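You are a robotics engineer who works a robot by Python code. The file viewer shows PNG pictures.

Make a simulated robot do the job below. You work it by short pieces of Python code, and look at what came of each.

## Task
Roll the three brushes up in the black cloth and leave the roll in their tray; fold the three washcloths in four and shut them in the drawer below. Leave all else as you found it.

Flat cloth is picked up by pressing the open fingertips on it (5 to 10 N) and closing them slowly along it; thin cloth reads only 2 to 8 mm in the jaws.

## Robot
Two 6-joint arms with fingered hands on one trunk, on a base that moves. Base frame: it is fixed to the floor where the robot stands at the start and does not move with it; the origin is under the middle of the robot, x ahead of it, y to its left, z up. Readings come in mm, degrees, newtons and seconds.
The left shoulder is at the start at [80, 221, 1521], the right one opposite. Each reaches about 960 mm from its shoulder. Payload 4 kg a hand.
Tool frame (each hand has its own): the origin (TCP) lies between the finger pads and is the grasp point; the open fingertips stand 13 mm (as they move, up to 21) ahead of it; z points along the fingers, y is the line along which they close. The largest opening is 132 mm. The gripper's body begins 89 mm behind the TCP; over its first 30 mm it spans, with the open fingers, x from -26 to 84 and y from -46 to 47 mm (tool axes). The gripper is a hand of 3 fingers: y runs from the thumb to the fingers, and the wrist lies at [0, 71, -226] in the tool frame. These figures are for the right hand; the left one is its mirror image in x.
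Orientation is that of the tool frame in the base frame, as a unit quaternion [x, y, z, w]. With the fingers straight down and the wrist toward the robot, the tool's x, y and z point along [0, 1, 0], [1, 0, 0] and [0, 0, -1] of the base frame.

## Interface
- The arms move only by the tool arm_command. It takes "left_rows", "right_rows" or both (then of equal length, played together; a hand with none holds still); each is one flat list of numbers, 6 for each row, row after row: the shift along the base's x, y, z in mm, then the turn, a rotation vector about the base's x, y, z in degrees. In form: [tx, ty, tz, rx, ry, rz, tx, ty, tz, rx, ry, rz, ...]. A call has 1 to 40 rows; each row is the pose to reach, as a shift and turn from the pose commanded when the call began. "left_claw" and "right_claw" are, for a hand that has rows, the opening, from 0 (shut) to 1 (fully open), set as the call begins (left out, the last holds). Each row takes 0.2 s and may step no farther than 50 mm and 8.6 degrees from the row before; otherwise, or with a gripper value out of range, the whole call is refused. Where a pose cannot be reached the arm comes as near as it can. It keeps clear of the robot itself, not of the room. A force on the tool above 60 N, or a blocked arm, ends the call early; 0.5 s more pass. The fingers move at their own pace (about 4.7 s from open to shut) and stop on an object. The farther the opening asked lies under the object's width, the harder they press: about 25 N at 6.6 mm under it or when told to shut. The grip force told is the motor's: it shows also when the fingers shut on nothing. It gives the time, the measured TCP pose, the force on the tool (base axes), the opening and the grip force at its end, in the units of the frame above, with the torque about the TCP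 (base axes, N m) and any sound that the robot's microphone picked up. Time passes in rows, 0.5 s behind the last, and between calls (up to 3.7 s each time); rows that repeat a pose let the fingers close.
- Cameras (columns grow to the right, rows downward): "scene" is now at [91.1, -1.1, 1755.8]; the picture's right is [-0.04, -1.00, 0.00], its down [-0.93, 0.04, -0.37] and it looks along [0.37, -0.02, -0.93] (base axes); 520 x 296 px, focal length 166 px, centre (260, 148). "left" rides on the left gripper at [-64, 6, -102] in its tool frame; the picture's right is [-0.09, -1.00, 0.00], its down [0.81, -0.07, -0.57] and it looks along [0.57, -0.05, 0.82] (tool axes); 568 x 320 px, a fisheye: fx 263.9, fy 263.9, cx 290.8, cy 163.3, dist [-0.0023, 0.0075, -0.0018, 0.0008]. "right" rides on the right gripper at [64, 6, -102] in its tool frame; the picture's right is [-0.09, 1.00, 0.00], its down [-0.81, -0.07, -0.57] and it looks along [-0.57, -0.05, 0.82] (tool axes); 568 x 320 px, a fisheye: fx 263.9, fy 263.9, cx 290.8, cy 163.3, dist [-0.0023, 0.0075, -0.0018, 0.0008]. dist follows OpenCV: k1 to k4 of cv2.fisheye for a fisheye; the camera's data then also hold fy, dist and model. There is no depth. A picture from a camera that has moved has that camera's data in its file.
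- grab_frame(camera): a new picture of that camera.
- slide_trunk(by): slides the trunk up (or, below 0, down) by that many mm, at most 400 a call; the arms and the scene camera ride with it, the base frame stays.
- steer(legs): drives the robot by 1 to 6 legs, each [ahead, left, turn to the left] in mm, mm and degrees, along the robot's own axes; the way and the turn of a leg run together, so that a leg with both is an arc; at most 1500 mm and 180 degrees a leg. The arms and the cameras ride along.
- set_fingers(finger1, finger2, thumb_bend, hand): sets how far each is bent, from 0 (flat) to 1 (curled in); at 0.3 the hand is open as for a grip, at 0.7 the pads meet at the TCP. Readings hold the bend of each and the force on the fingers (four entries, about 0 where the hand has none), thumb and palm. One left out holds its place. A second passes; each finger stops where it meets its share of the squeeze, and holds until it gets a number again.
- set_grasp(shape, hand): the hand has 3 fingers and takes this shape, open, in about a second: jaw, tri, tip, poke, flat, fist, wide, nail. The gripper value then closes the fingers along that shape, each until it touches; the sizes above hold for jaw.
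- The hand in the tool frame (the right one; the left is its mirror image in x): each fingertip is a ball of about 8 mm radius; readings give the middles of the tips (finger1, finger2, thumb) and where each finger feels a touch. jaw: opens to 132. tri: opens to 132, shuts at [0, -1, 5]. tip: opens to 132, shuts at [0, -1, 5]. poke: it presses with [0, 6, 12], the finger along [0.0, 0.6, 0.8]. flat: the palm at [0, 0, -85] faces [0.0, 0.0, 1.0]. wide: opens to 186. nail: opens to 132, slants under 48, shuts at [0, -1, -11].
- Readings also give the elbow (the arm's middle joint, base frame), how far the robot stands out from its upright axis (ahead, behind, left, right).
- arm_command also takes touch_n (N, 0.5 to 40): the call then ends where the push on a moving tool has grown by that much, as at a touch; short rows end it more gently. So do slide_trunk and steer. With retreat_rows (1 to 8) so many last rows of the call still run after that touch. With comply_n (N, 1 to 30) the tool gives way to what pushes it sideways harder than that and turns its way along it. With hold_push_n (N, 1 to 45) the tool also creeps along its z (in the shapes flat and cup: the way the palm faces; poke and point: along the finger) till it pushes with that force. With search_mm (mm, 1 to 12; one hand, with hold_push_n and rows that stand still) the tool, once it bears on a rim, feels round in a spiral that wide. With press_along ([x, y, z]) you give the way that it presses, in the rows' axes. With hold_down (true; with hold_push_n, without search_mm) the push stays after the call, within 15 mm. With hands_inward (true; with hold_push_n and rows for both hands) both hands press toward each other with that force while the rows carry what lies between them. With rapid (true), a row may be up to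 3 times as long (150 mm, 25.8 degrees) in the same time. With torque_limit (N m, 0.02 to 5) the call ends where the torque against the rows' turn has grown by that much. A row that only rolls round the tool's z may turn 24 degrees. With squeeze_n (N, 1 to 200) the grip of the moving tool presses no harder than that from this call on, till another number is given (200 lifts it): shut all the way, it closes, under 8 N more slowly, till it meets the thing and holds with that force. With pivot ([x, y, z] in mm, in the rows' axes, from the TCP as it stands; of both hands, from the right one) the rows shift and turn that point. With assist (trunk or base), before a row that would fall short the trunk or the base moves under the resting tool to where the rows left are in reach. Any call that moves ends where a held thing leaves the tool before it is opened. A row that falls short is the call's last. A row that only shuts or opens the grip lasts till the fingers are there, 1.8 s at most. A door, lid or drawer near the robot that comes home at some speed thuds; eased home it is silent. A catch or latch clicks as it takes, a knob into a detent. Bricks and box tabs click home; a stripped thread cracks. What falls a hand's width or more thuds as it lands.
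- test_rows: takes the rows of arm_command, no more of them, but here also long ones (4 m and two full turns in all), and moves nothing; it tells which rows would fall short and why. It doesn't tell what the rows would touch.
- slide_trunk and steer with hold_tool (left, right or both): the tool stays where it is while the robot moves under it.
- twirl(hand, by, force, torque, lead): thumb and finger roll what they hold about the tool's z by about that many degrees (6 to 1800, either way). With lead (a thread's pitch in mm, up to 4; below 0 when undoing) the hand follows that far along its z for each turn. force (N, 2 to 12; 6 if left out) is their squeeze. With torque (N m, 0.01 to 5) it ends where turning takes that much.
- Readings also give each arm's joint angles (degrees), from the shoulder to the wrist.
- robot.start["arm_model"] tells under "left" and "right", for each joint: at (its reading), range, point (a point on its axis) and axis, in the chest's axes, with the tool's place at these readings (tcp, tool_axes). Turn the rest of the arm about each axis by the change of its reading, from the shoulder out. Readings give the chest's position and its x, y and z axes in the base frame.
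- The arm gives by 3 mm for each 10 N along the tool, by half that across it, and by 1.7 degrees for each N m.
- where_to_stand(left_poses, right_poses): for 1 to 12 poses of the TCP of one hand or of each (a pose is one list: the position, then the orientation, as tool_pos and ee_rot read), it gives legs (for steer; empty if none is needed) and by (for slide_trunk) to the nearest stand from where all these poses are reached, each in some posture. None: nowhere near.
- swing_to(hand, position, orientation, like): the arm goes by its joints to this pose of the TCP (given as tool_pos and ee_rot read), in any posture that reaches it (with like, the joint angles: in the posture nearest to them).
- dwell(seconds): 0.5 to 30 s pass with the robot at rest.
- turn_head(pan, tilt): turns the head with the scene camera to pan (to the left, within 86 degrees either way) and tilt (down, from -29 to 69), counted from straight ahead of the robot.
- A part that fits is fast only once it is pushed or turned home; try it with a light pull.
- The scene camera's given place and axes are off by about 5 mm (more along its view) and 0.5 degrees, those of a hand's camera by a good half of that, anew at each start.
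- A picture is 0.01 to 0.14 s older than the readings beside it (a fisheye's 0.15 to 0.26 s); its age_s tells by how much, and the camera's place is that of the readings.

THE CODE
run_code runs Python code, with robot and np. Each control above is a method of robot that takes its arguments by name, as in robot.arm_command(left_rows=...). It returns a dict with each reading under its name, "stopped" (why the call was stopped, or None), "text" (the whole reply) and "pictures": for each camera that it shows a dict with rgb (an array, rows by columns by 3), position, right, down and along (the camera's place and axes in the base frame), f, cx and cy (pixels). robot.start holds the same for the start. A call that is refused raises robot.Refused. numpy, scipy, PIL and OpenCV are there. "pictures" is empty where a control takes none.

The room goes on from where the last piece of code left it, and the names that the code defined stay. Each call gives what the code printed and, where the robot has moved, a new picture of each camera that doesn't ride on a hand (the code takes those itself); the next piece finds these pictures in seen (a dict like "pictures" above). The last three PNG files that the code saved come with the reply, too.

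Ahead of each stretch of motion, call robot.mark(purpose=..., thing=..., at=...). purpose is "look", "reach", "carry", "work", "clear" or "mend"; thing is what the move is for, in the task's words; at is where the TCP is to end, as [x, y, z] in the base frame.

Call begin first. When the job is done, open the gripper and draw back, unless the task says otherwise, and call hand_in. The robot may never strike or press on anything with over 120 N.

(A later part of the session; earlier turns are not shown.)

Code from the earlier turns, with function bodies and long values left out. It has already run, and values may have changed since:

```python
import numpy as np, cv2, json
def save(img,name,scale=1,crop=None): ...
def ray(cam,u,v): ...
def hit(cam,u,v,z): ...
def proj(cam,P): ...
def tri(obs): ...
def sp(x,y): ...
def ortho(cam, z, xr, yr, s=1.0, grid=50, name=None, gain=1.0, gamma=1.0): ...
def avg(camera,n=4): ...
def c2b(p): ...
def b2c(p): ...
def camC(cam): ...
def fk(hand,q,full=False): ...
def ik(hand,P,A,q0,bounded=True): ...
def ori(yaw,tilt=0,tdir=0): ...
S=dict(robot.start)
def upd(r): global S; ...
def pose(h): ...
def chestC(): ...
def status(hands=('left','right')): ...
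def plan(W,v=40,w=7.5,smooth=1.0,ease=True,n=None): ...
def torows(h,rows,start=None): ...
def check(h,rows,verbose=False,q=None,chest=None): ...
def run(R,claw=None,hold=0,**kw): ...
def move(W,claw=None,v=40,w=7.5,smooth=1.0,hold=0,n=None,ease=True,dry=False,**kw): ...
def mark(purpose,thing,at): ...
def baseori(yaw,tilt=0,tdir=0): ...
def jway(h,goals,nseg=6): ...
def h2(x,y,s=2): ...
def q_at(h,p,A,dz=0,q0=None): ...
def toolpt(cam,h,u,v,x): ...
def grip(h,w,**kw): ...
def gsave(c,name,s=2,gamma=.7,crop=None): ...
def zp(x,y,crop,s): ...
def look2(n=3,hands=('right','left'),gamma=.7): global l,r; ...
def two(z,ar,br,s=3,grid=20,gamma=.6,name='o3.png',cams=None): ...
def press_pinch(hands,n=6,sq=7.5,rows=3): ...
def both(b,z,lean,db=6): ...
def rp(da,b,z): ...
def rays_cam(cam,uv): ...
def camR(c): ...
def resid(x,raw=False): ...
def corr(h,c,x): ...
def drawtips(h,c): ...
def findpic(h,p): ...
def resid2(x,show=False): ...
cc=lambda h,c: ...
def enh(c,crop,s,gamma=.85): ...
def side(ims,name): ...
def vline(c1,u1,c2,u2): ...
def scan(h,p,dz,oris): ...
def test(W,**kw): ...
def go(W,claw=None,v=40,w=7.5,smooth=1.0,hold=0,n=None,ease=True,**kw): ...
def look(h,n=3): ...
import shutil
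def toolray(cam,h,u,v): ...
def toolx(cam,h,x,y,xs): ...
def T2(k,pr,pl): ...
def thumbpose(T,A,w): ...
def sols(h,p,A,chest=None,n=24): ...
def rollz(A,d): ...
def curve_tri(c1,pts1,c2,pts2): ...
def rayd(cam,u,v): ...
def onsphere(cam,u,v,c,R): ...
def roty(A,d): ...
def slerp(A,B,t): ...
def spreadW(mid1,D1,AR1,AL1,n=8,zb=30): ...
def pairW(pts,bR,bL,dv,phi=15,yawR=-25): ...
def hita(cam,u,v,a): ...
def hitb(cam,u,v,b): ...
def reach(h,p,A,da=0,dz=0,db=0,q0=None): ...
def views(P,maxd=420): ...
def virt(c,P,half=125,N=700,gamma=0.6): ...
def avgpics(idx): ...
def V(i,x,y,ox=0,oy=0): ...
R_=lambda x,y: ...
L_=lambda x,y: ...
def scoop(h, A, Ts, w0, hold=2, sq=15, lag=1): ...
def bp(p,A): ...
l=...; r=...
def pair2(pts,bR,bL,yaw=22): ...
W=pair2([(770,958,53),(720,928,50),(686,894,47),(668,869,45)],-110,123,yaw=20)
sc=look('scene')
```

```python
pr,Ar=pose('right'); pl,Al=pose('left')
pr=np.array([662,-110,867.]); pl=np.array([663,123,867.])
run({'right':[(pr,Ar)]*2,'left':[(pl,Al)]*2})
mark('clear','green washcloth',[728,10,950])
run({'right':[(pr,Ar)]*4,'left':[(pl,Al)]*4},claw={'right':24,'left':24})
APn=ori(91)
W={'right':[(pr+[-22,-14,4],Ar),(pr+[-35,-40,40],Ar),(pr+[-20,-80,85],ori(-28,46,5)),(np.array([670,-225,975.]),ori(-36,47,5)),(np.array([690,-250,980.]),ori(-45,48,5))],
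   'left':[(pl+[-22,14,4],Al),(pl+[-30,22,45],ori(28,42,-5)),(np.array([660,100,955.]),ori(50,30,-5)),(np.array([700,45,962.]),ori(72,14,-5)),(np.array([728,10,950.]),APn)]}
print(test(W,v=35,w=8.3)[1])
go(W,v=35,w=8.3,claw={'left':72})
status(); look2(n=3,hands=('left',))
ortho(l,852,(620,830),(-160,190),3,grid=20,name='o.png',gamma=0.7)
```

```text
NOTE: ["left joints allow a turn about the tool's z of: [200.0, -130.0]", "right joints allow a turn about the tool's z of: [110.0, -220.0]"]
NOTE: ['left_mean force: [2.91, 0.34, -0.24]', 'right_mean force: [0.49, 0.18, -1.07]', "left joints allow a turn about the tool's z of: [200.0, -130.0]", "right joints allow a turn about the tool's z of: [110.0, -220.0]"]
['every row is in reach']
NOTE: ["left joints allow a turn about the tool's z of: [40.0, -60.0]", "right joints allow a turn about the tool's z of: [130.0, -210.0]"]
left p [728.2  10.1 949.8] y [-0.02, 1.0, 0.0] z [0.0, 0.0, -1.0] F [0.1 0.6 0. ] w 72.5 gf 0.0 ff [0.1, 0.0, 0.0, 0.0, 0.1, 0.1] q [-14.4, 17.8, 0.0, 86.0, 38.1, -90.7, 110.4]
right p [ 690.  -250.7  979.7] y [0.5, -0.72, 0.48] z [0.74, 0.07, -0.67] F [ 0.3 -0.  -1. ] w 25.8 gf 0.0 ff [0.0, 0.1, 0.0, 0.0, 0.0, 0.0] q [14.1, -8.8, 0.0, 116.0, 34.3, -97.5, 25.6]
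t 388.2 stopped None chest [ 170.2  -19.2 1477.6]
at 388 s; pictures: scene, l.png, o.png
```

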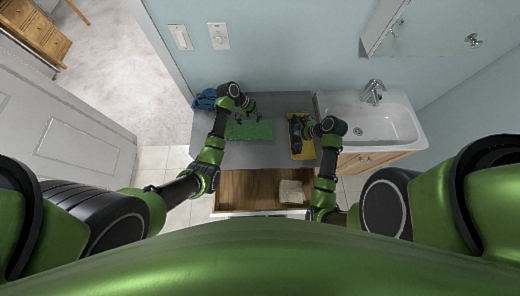

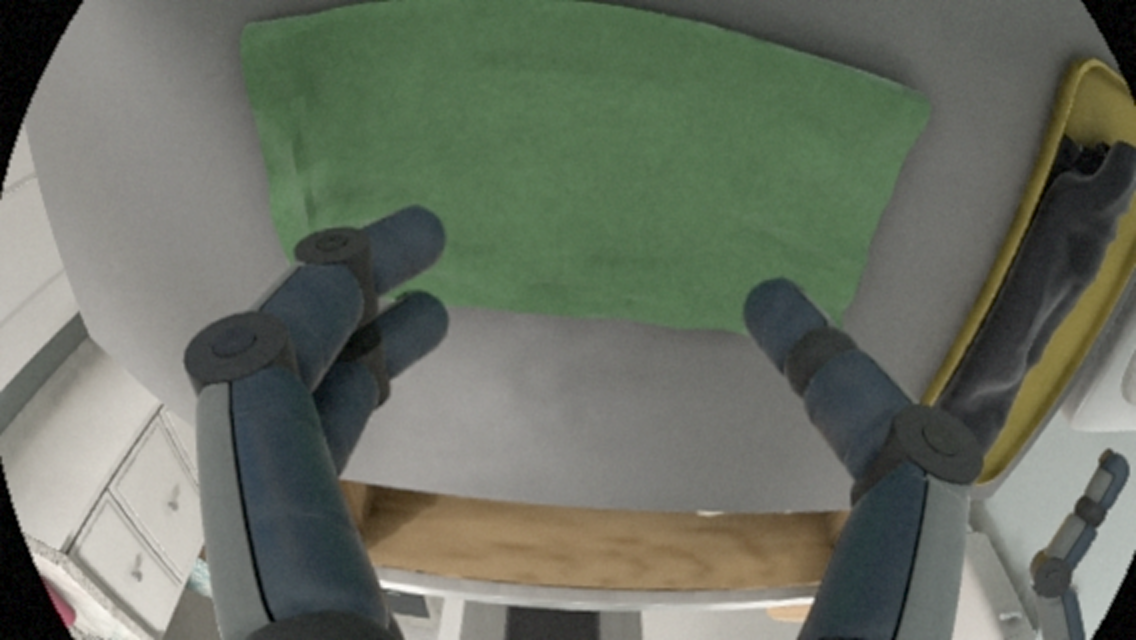

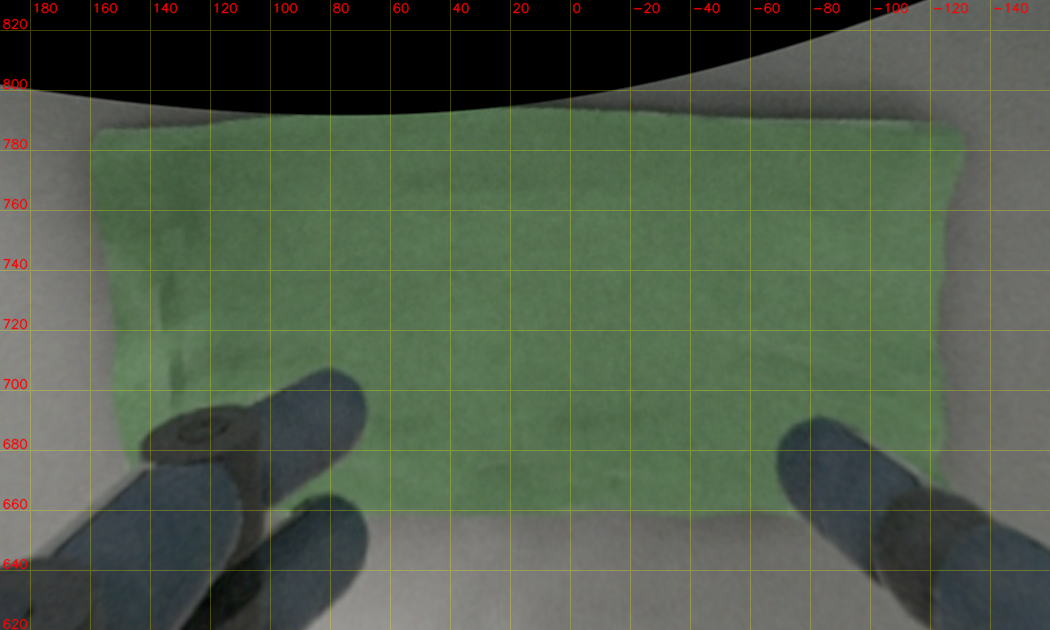

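```python
APn=ori(90.5)
mark('work','green washcloth',[722,16,861])
go({'left':[(np.array([722,16,864.]),APn)]},v=25)
press_pinch(['left'],n=7)
look2(n=1,hands=('left',))
```

```text
NOTE: ["left joints allow a turn about the tool's z of: [80.0, -60.0]"]
NOTE: ['left_mean force: [0.47, -0.14, 2.67]', 'right_mean force: [0.25, 0.14, -0.97]', "left joints allow a turn about the tool's z of: [90.0, -60.0]"]
NOTE: ['left_mean force: [0.3, 2.63, 6.08]', 'right_mean force: [0.3, 0.16, -0.91]', "left joints allow a turn about the tool's z of: [90.0, -60.0]"]
left [722.7  16.6 859.4] w 10.4 gf 7.4 [[-11.9, 13.3, 5.1], [12.1, 10.9, 5.1], [-0.1, -9.8, 3.0]]
at 396 s; pictures: scene, l.png
```

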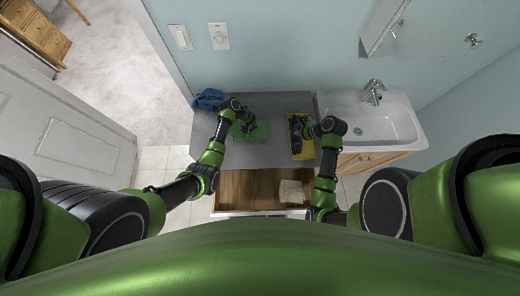

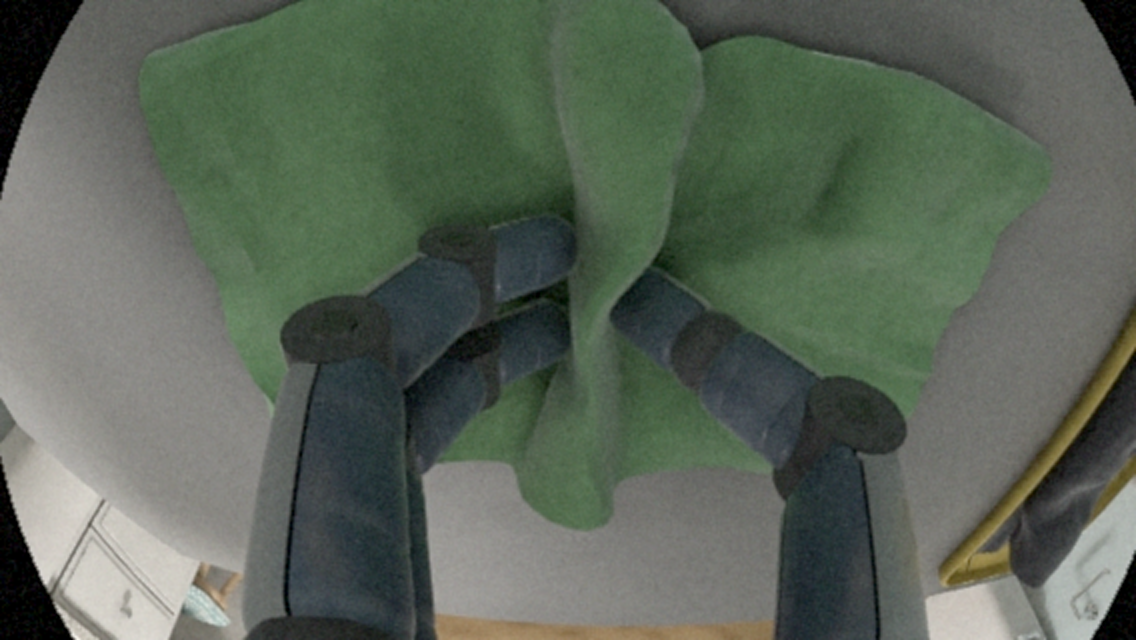

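```python
run({'left':[(np.array([722,16.5,862.]),APn)]*2},claw={'left':0},squeeze_n=18)
print(S['left_fingertips'],S['left_gripper_width'],S['left_finger_force'])
mark('work','green washcloth',[715,16,1020])
go({'left':[(np.array([722,16.5,890.]),APn),(np.array([720,16.5,950.]),APn),(np.array([715,16,1015.]),ori(90,6,0))]},v=18)
status(['left']); look2(n=1,hands=('left',))
sc=look('scene'); side([enh(sc,(205,85,285,145),14,0.6)],'z.png')
Wc={'left':[(np.array([560,-30,1010.]),ori(90,6,-20)),(np.array([420,-85,985.]),ori(90,5,-60)),(np.array([386,-110,915.]),ori(90,7,-90)),(np.array([384,-114,828.]),ori(90,9,-90))]}
Wl={'left':[(np.array([385,-108,803.]),ori(90,14,-90)),(np.array([386,-78,768.]),ori(90,24,-90)),(np.array([386,-42,740.]),ori(90,35,-90)),(np.array([386,-8,723.]),ori(90,45,-90))]}
print(test({'left':Wc['left']+Wl['left']},v=40)[1])
```

```text
NOTE: ["left joints allow a turn about the tool's z of: [80.0, -60.0]"]
[[-12.3, 12.3, 3.7], [12.0, 11.0, 4.7], [0.2, -10.2, 1.8]] 10.7 17.5
NOTE: ["left joints allow a turn about the tool's z of: [30.0, -60.0]"]
left p [ 713.8   15.  1014.4] y [-0.0, 1.0, -0.0] z [0.1, -0.0, -0.99] F [ 1.3  0.2 -0.7] w 10.4 gf 17.3 ff [0.0, 0.1, 0.0, 0.0, 0.0, 0.1] q [-14.8, 14.8, 0.0, 101.1, 37.2, -96.6, 113.7]
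t 399.0 stopped None chest [ 170.   -19.2 1477.6]
['every row is in reach']
at 400 s; pictures: scene, l.png, z.png
```

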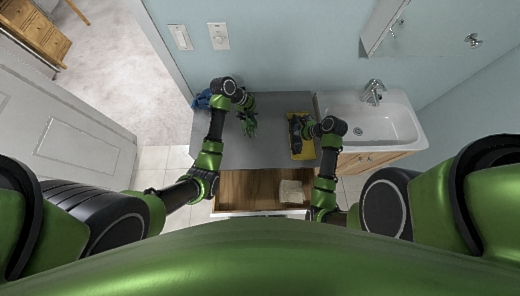

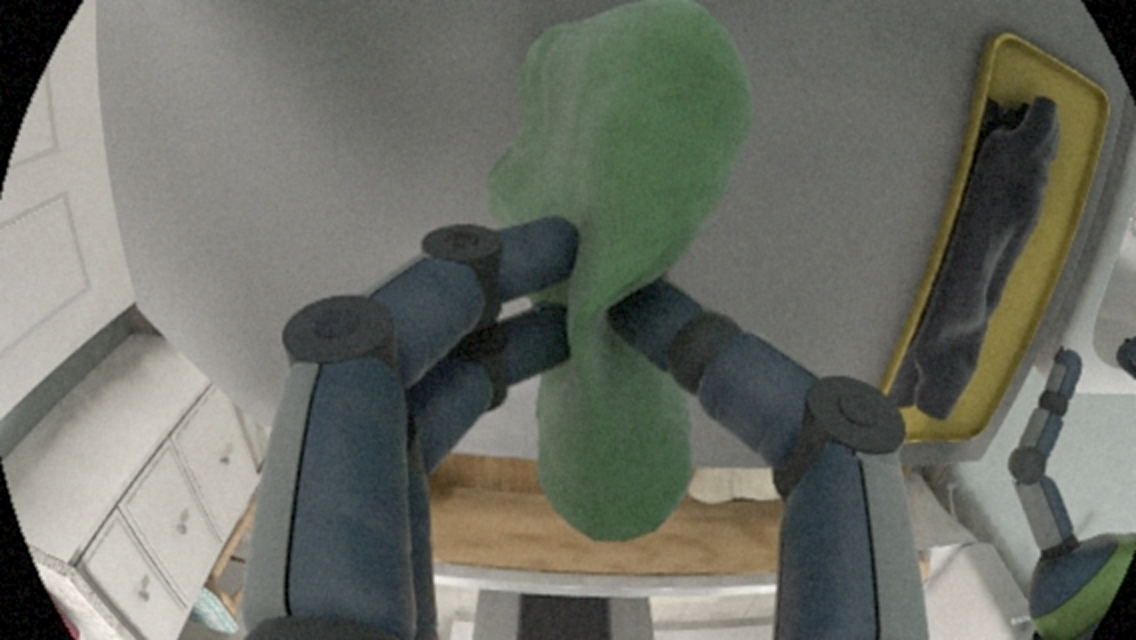

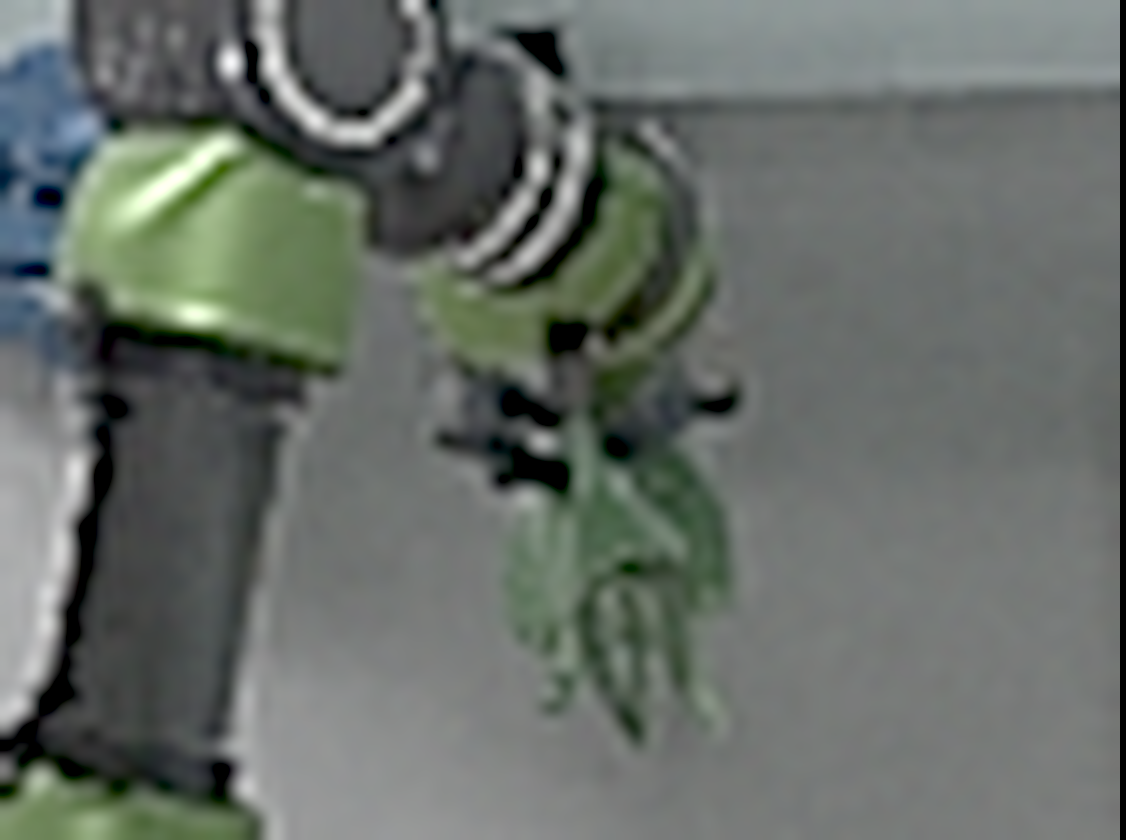

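```python
mark('carry','green washcloth',[386,-8,723])
go(Wc,v=38)
status(['left']); look2(n=1,hands=('left',))
sc=look('scene'); side([enh(sc,(205,160,325,225),11,0.6)],'z.png')
```

```text
NOTE: ["left joints allow a turn about the tool's z of: [110.0, -20.0]"]
left p [ 384.4 -113.4  828.1] y [0.0, 0.99, -0.15] z [0.0, -0.15, -0.99] F [0.8 0.6 0.1] w 10.4 gf 18.1 ff [0.0, 0.1, 0.1, 0.1, 0.0, 0.1] q [-57.3, -19.0, 0.0, 103.5, 34.3, -46.1, 131.6]
t 403.3 stopped None chest [ 168.7  -19.1 1477.6]
at 404 s; pictures: scene, l.png, z.png
```

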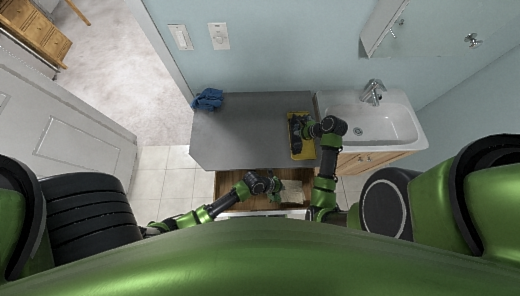

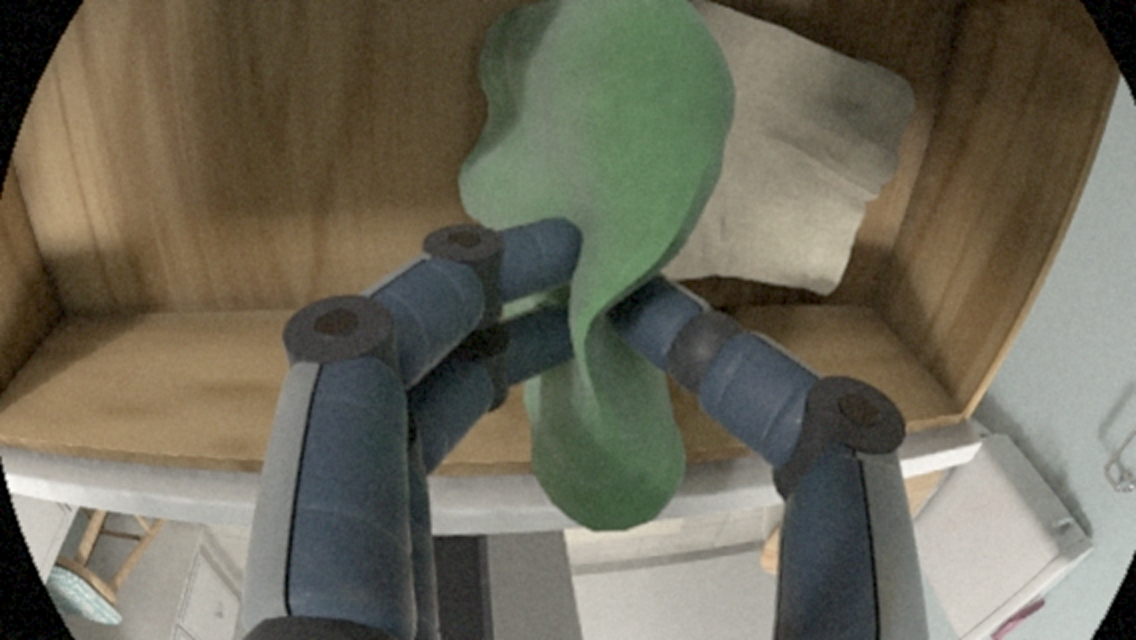

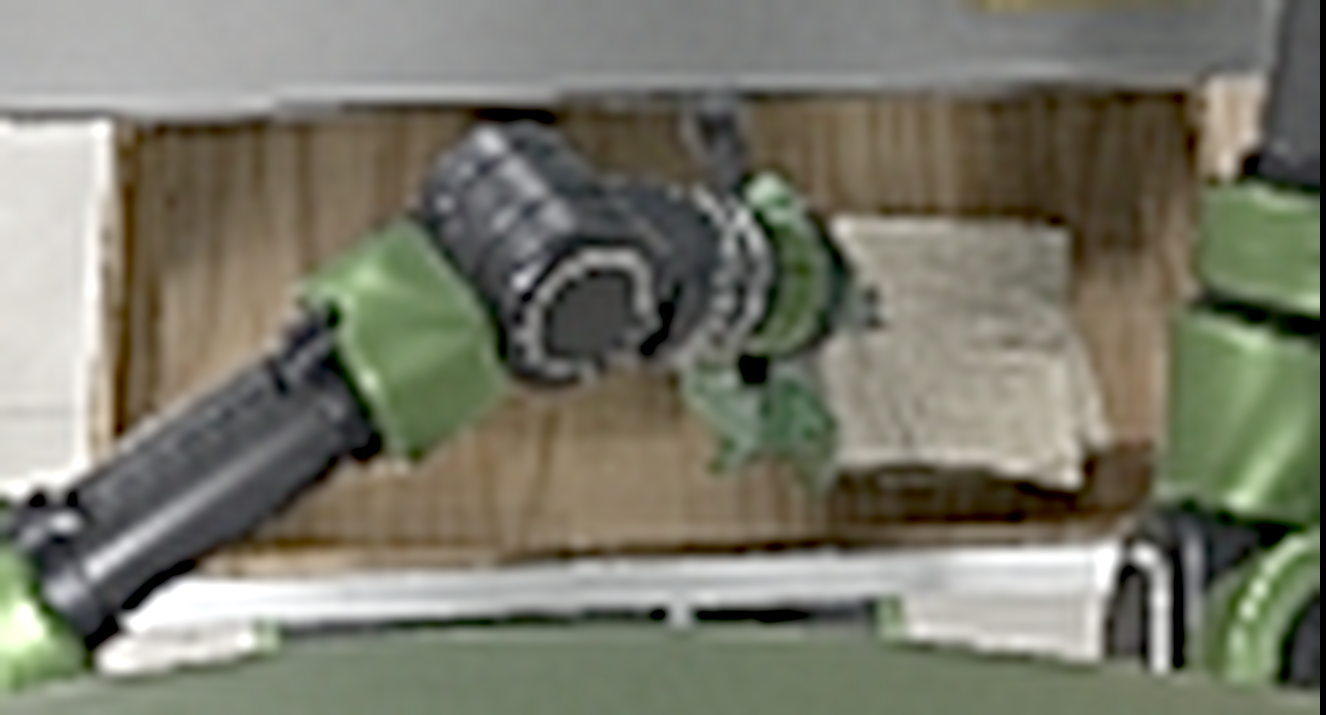

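```python
Wl={'left':[(np.array([385,-104,806.]),ori(90,20,-90)),(np.array([386,-72,772.]),ori(90,28,-90)),(np.array([386,-36,742.]),ori(90,37,-90)),(np.array([386,-4,723.]),ori(90,45,-90))]}
go(Wl,v=20)
status(['left']); look2(n=2,hands=('left',))
sc=look('scene'); side([enh(sc,(205,160,325,225),11,0.6)],'z.png')
```

```text
NOTE: ["left joints allow a turn about the tool's z of: [250.0, -90.0]", 'the left wrist leant on something, up to 32 N', 'hardest press of base, trunk or arm so far: 32 N']
left p [387.3  -4.7 724.2] y [0.0, 0.71, -0.71] z [0.01, -0.71, -0.71] F [ 1.1  2.5 -0.1] w 10.1 gf 17.9 ff [0.1, 0.0, 0.0, 0.0, 0.0, 0.0] q [1.3, -16.3, 0.0, 59.7, 85.7, -87.2, 43.0]
t 406.4 stopped None chest [ 165.9  -20.8 1478.4]
at 406 s; hardest press of base, trunk or arm so far: 32 N; pictures: scene, l.png, z.png
```

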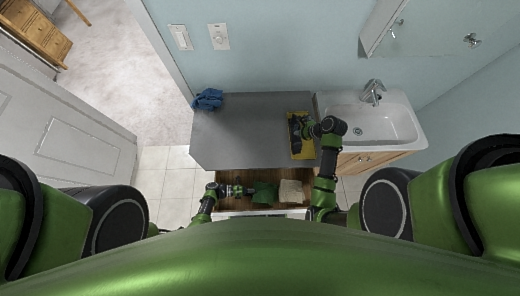

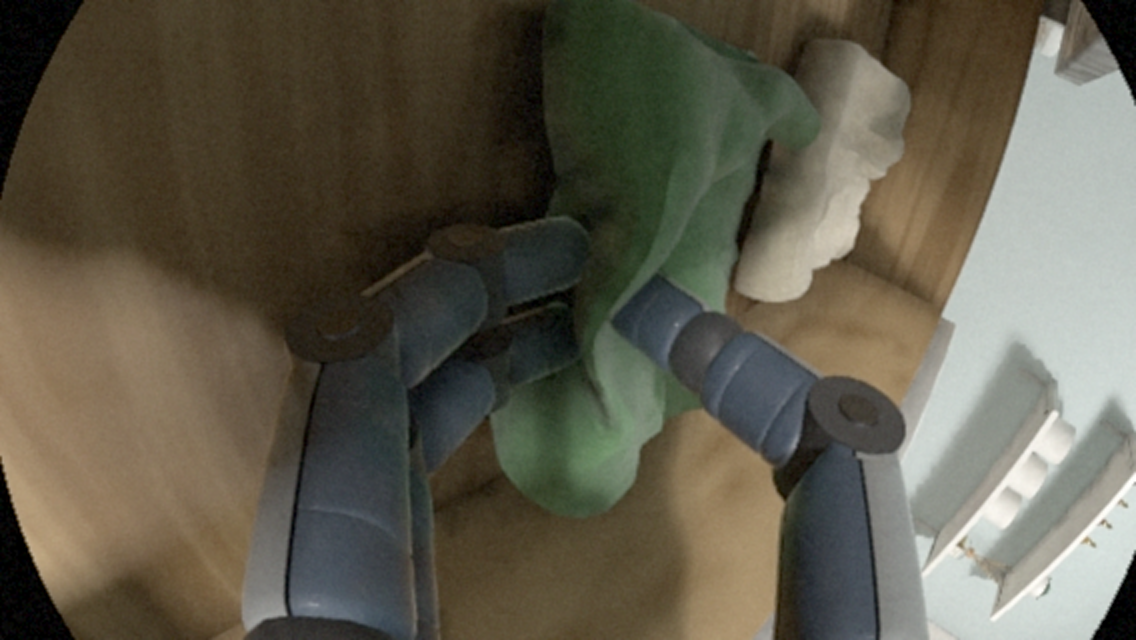

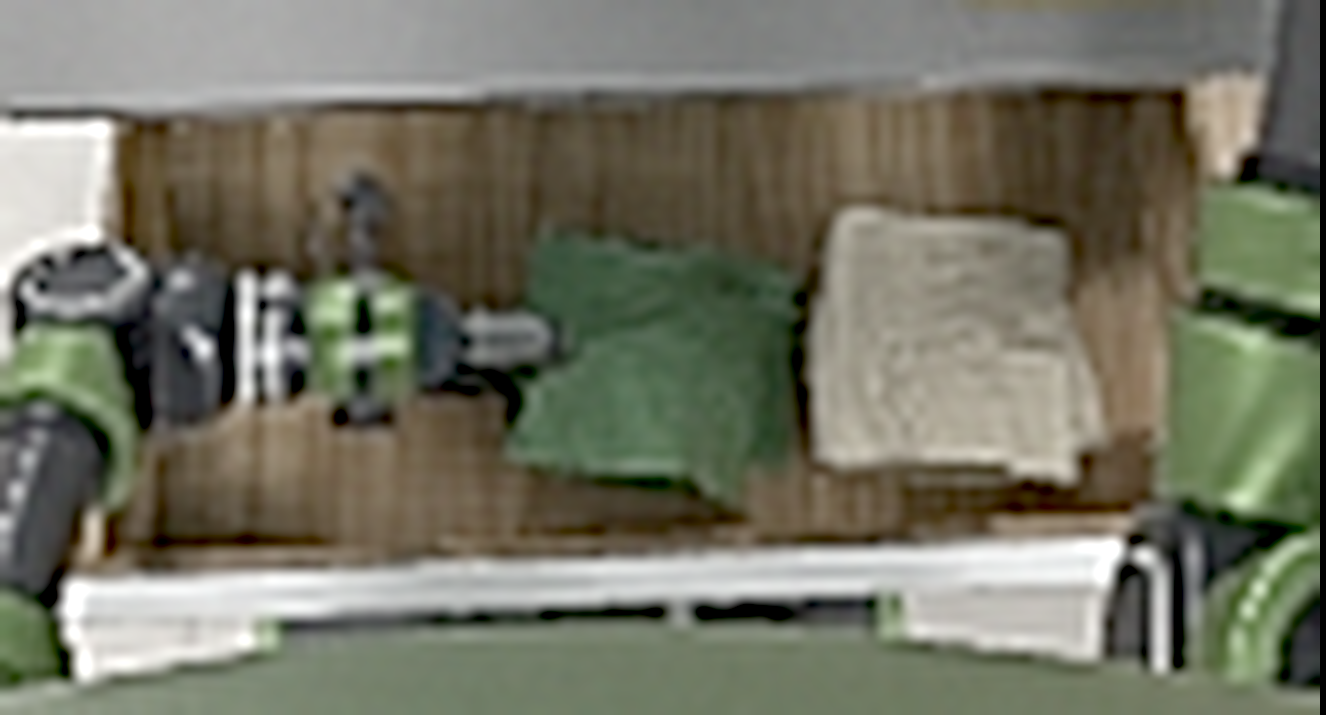

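```python
mark('clear','green washcloth',[400,20,900])
p=np.array([386,-4,724.])
run({'left':[(p,ori(90,40,-90)),(p,ori(90,35,-90))]})
print(S['text'].split('\n')[-2:])
A=ori(90,35,-90)
run({'left':[(p+[0,1,0],A),(p+[0,3,1],A),(p+[0,5,2],A),(p+[0,7,3],A)]},claw={'left':36})
W={'left':[(p+[0,26,10],ori(90,33,-90)),(p+[0,44,32],ori(90,28,-90)),(p+[4,30,100],ori(90,16,-90)),(np.array([402,-10,900.]),ori(90,8,-60))]}
def wrist(p,A): return p+A@[0,71,-226]
print([np.round(wrist(*x)) for x in W['left']])
go(W,v=25)
status(['left']); look2(n=3,hands=('left',))
ortho(l,712,(280,490),(-330,100),3,grid=20,name='o.png',gamma=0.6)
sc=look('scene'); side([enh(sc,(205,160,325,225),11,0.6)],'z.png')
```

```text
NOTE: ["left joints allow a turn about the tool's z of: [270.0, -70.0]", 'the left wrist leant on something, up to 38 N', 'hardest press of base, trunk or arm so far: 38 N']
['head pan, tilt: [-2.3, 68.0]', 'hardest press of base, trunk or arm so far: 38 N']
NOTE: ["left joints allow a turn about the tool's z of: [270.0, -70.0]", 'hardest press of base, trunk or arm so far: 38 N']
[array([386., 205., 885.]), array([386., 209., 922.]), array([ 390.,  157., 1022.]), array([ 387.,   88., 1115.])]
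NOTE: ["left joints allow a turn about the tool's z of: [70.0, -30.0]", 'hardest press of base, trunk or arm so far: 38 N']
left p [402.5 -10.1 900. ] y [-0.0, 0.99, -0.12] z [0.08, -0.12, -0.99] F [1.2 1.3 0.1] w 36.8 gf 0.0 ff [0.1, 0.0, 0.0, 0.0, 0.0, 0.0] q [-40.1, -31.5, 0.0, 124.0, 36.4, -61.1, 119.9]
t 410.9 stopped None chest [ 168.6  -18.8 1477.6]
at 411 s; hardest press of base, trunk or arm so far: 38 N; pictures: scene, l.png, o.png, z.png
```

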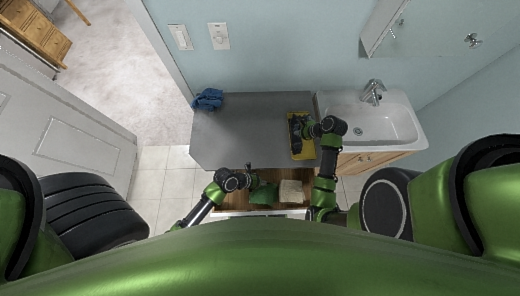

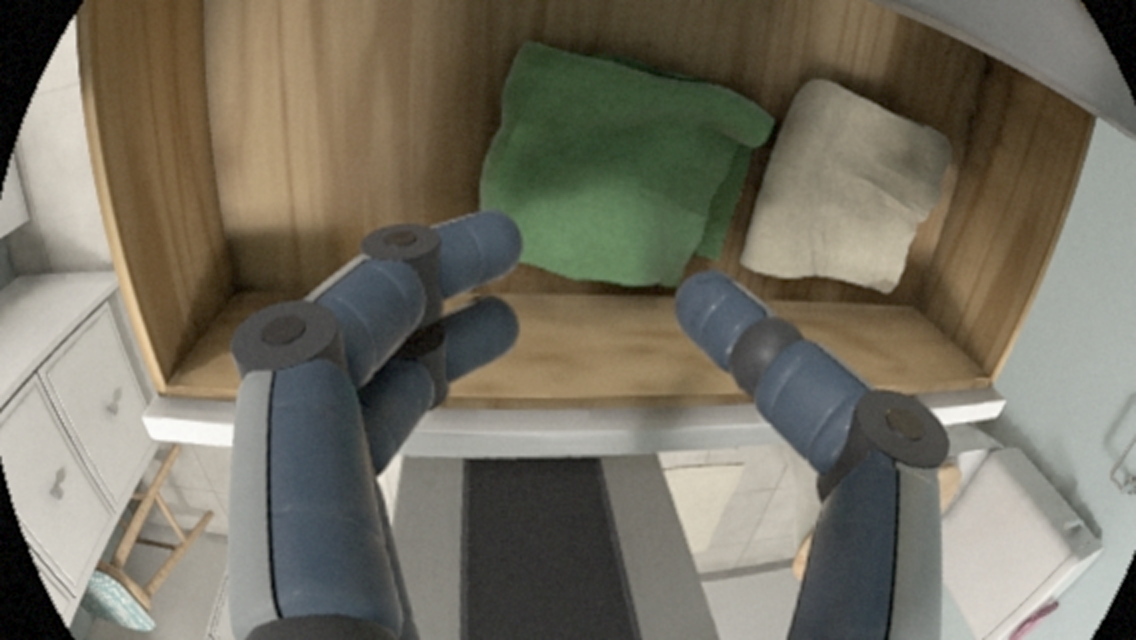

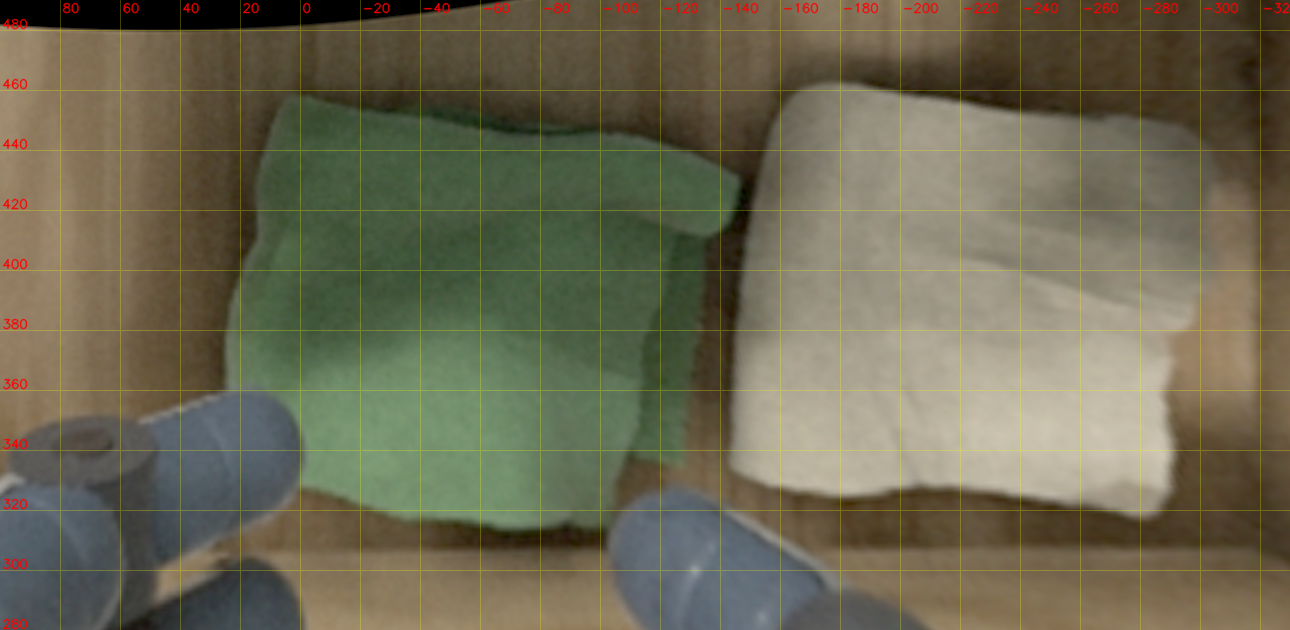

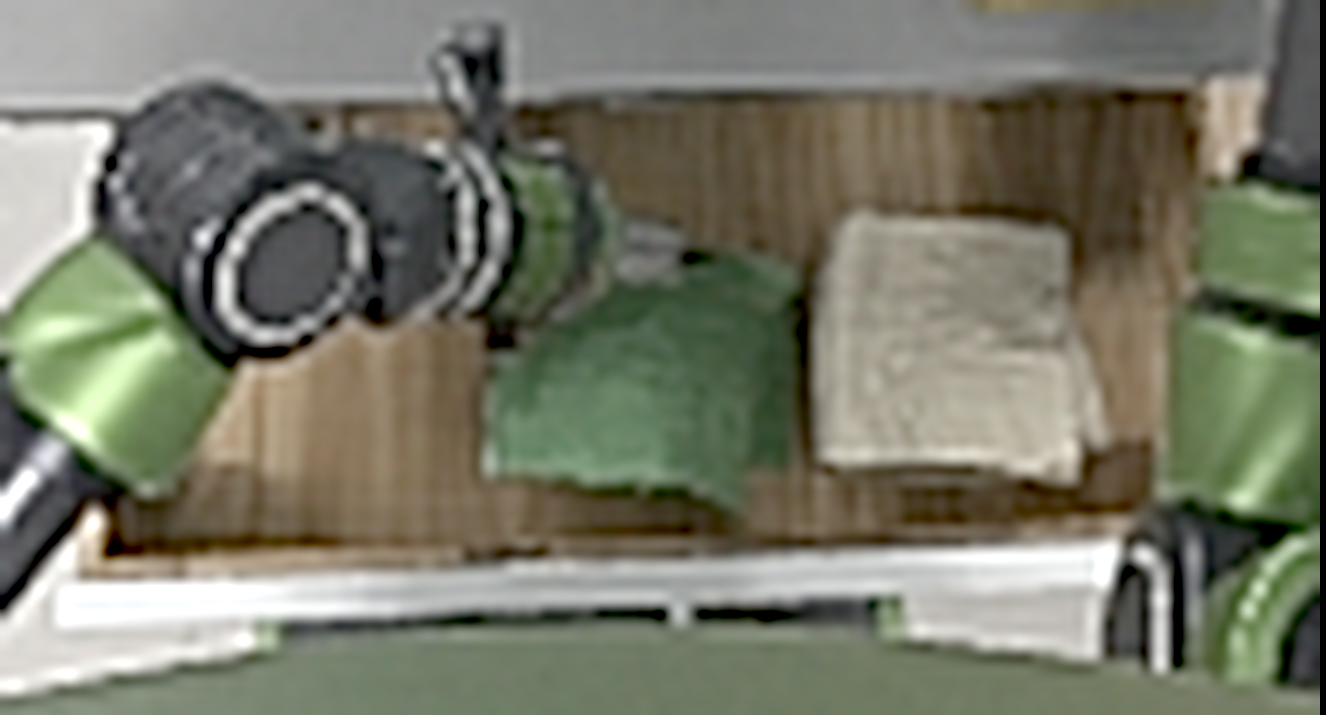

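```python
Z=lambda x,y: zp(x,y,(205,160),11)
print('far right top',tri([(l,*h2(773,122)),(sc,*Z(797,268))]))
print('near right top',tri([(l,*h2(672,287)),(sc,*Z(740,508))]))
print('near right bottom',tri([(l,*h2(718,260)),(sc,*Z(788,465))]))
print('beige corner',tri([(l,*h2(741,262)),(sc,*Z(820,465))]), tri([(l,*h2(890,292)),(sc,*Z(1075,482))]))
side([enh(l,(230,10,400,160),8,0.55)],'z.png')
```

```text
far right top (array([ 428.2, -147.9,  707.5]), [0.5, 0.5])
near right top (array([ 305. , -108.1,  692.7]), [1.6, 1.6])
near right bottom (array([ 326.5, -136.6,  692.6]), [0.1, 0.1])
beige corner (array([ 326.1, -153.9,  693.3]), [0.6, 0.6]) (array([ 314.1, -287.1,  707.4]), [3.5, 3.5])
at 411 s; hardest press of base, trunk or arm so far: 38 N; pictures: z.png
```

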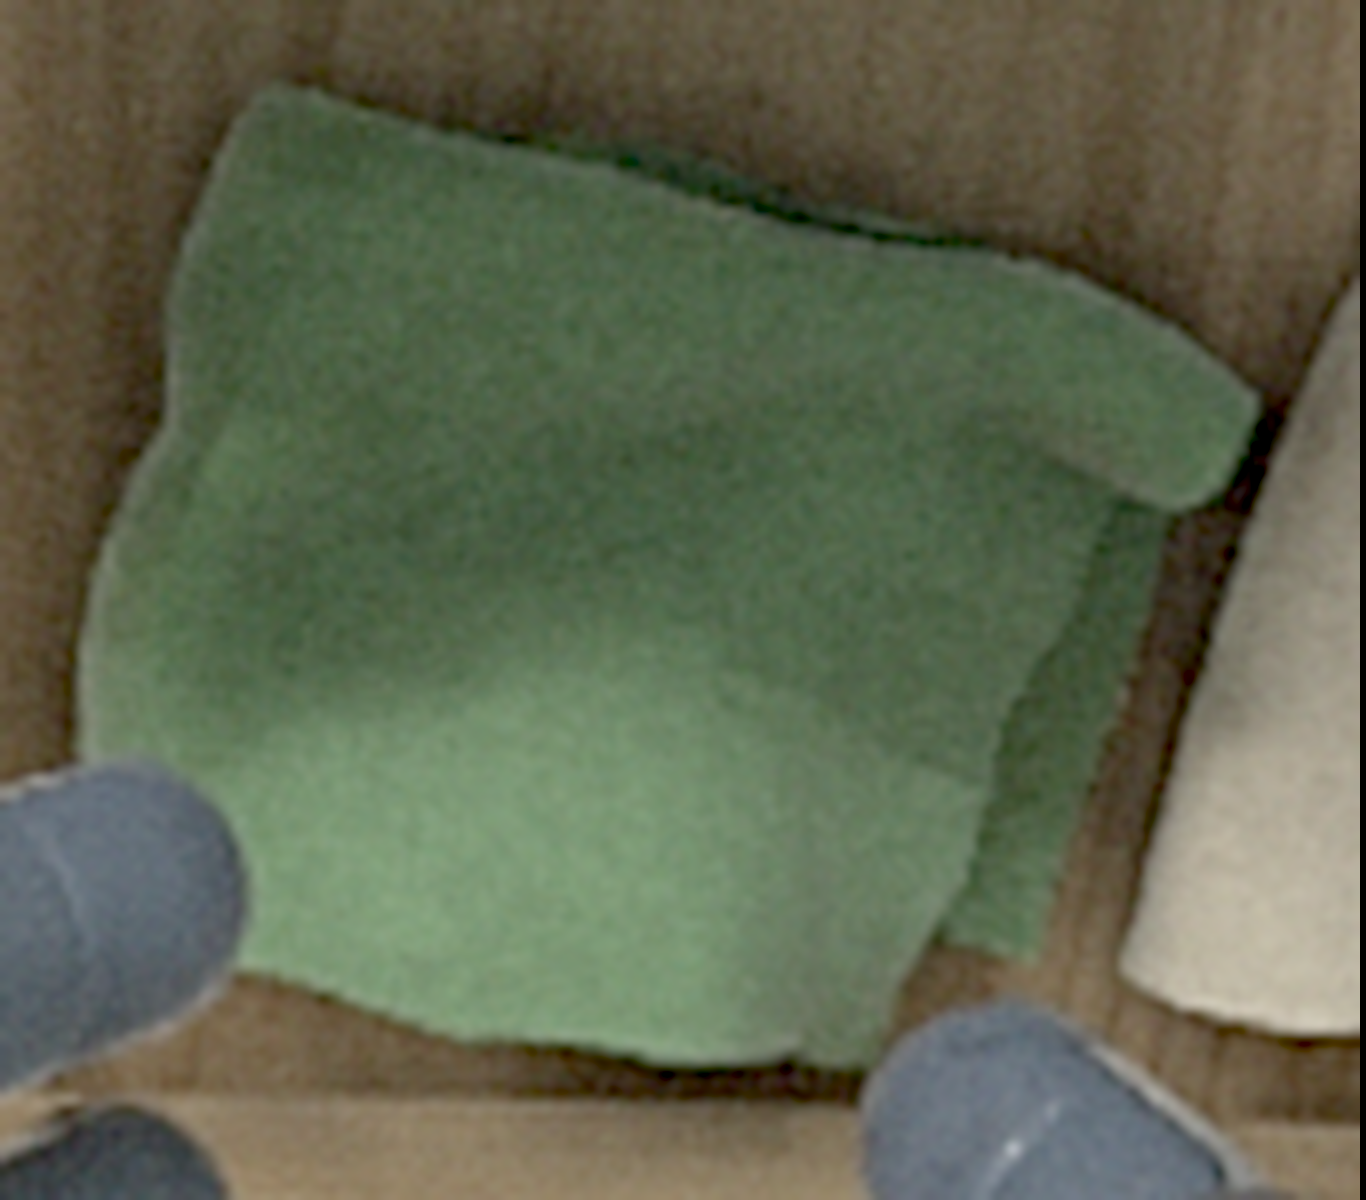

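```python
for q in [(720,850),(720,680),(800,1040),(500,850)]:
    print(q,[np.round(hit(l,*zp(*q,(230,10),8),z)) for z in (720,735)])
A=ori(90)
W={'left':[(np.array([365,-35,800.]),A),(np.array([347,-46,756.]),A),(np.array([352,-58,737.]),A),(np.array([360,-70,724.]),A)]}
print(test(W,v=30)[1])
mark('work','green washcloth',[360,-70,724])
go(W,v=26,claw={'left':8})
status(['left']); look2(n=1,hands=('left',)); shutil.copy('l.png','l0.png')
mark('clear','green washcloth',[400,-20,890])
go({'left':[(np.array([360,-70,750.]),A),(np.array([380,-50,830.]),ori(90,3,0)),(np.array([402,-25,890.]),ori(90,8,-40))]},v=35,claw={'left':44})
look2(n=3,hands=('left',))
ortho(l,712,(280,490),(-330,100),3,grid=20,name='o.png',gamma=0.6)
```

```text
(720, 850) [array([354., -70., 720.]), array([359., -65., 735.])]
(720, 680) [array([380., -66., 720.]), array([384., -62., 735.])]
(800, 1040) [array([323., -87., 720.]), array([330., -82., 735.])]
(500, 850) [array([352., -37., 720.]), array([357., -34., 735.])]
['every row is in reach']
NOTE: ["left joints allow a turn about the tool's z of: [330.0, -10.0]", 'hardest press of base, trunk or arm so far: 38 N']
left p [359.9 -70.1 723.9] y [0.0, 1.0, 0.0] z [-0.0, 0.0, -1.0] F [ 0.8 -0.4  0.1] w 8.4 gf 0.1 ff [0.0, 0.1, 0.1, 0.1, 0.0, 0.1] q [-60.8, -17.1, 0.0, 86.1, 31.7, -37.3, 130.4]
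t 413.3 stopped None chest [ 168.6  -19.  1477.6]
NOTE: ["left joints allow a turn about the tool's z of: [80.0, -20.0]", 'hardest press of base, trunk or arm so far: 38 N']
at 416 s; hardest press of base, trunk or arm so far: 38 N; pictures: scene, l0.png, l.png, o.png
```

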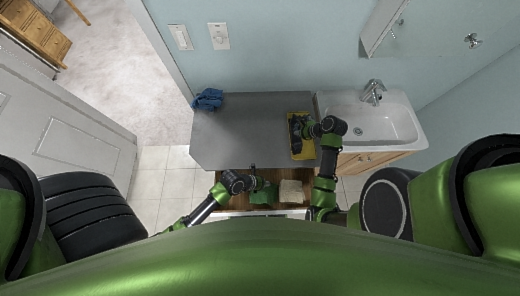

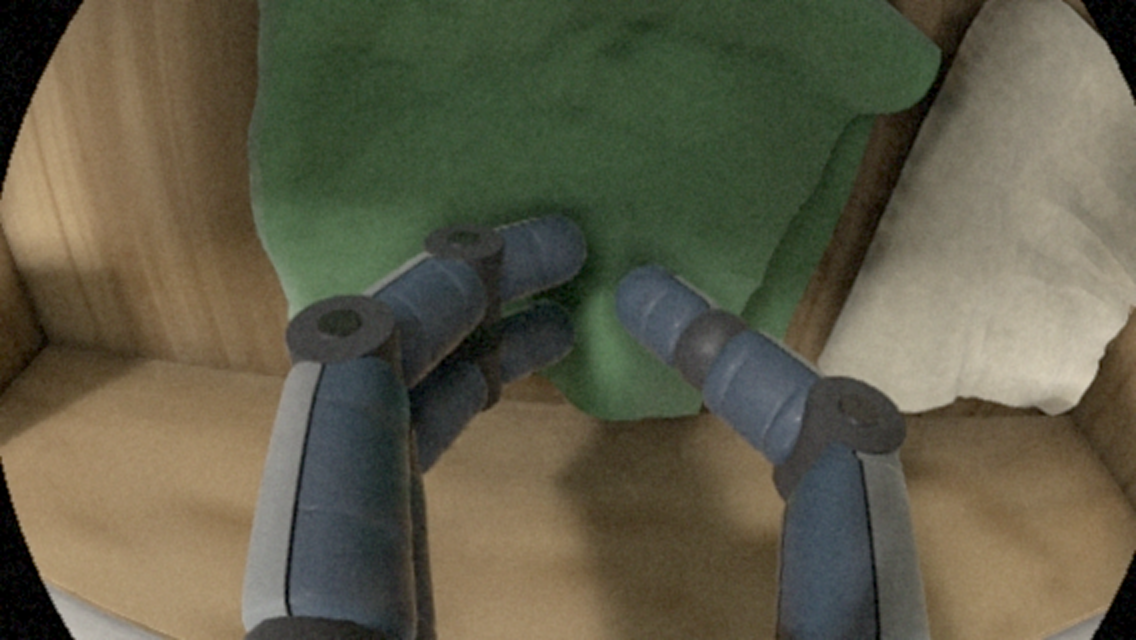

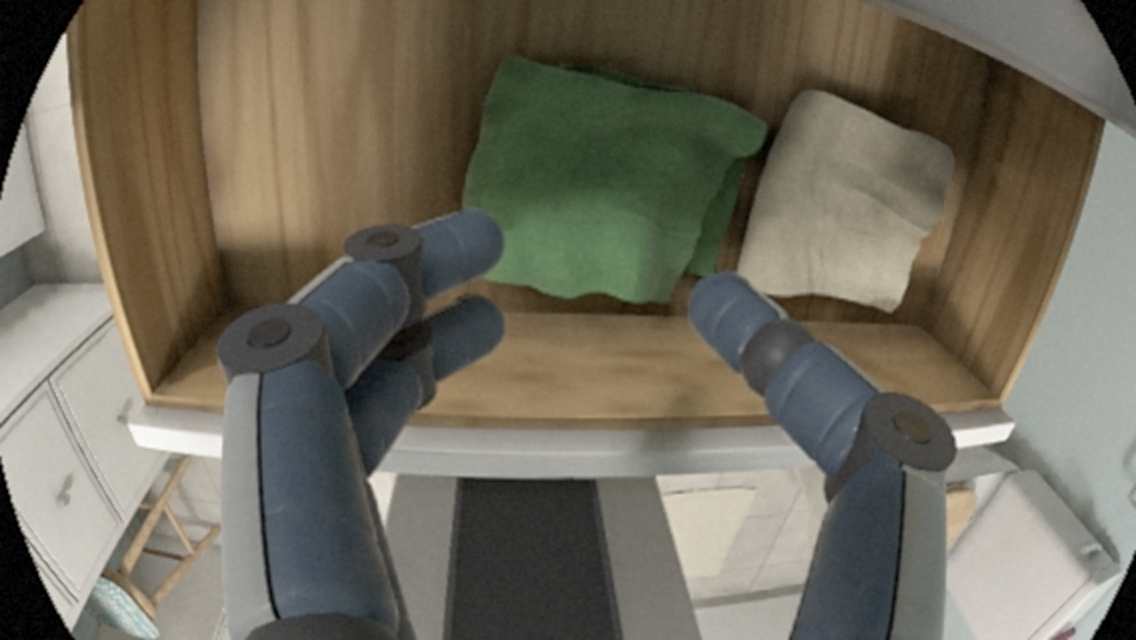

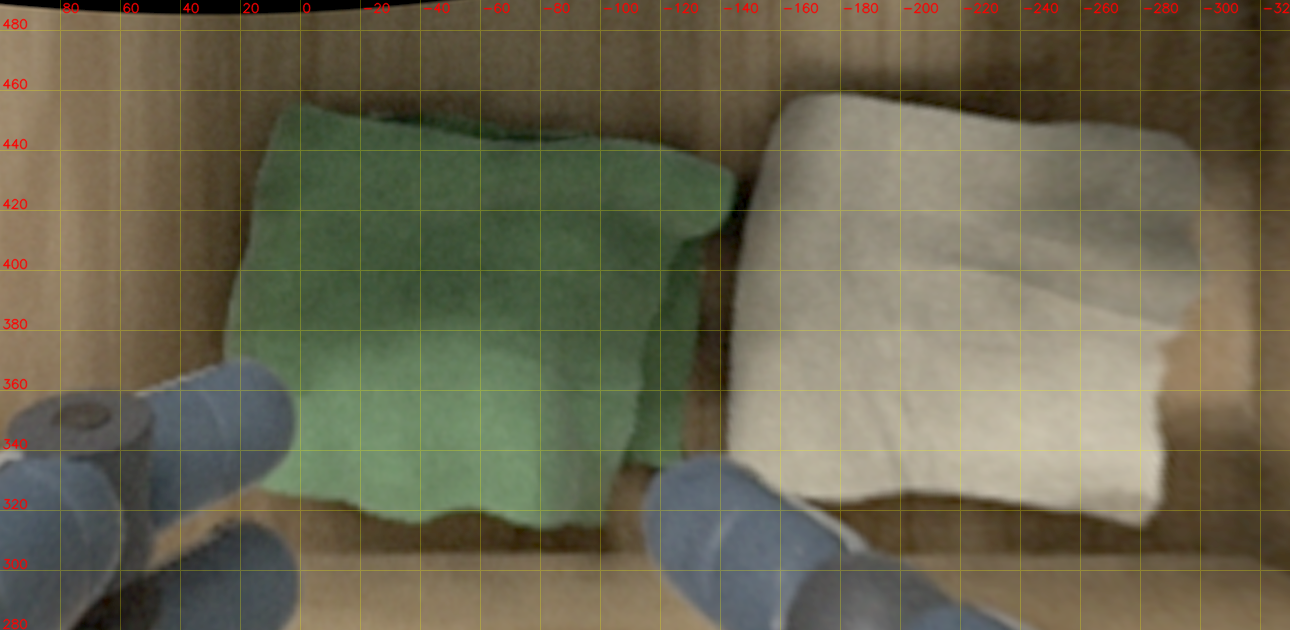

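```python
status()
```

```text
left p [401.8 -24.9 889.8] y [0.01, 1.0, -0.09] z [0.1, -0.09, -0.99] F [1.1 0.2 0. ] w 43.5 gf 0.0 ff [0.0, 0.1, 0.0, 0.0, 0.1, 0.0] q [-46.5, -29.8, 0.0, 121.8, 30.9, -57.3, 125.1]
right p [ 689.7 -250.3  979.9] y [0.5, -0.72, 0.48] z [0.74, 0.07, -0.67] F [ 0.4  0.3 -1.1] w 25.8 gf 0.2 ff [0.0, 0.1, 0.0, 0.0, 0.0, 0.0] q [14.0, -8.7, 0.0, 115.8, 34.3, -97.5, 25.6]
t 415.6 stopped None chest [ 168.4  -18.7 1477.6]
at 416 s; hardest press of base, trunk or arm so far: 38 N; pictures: none, as the robot has not moved
```

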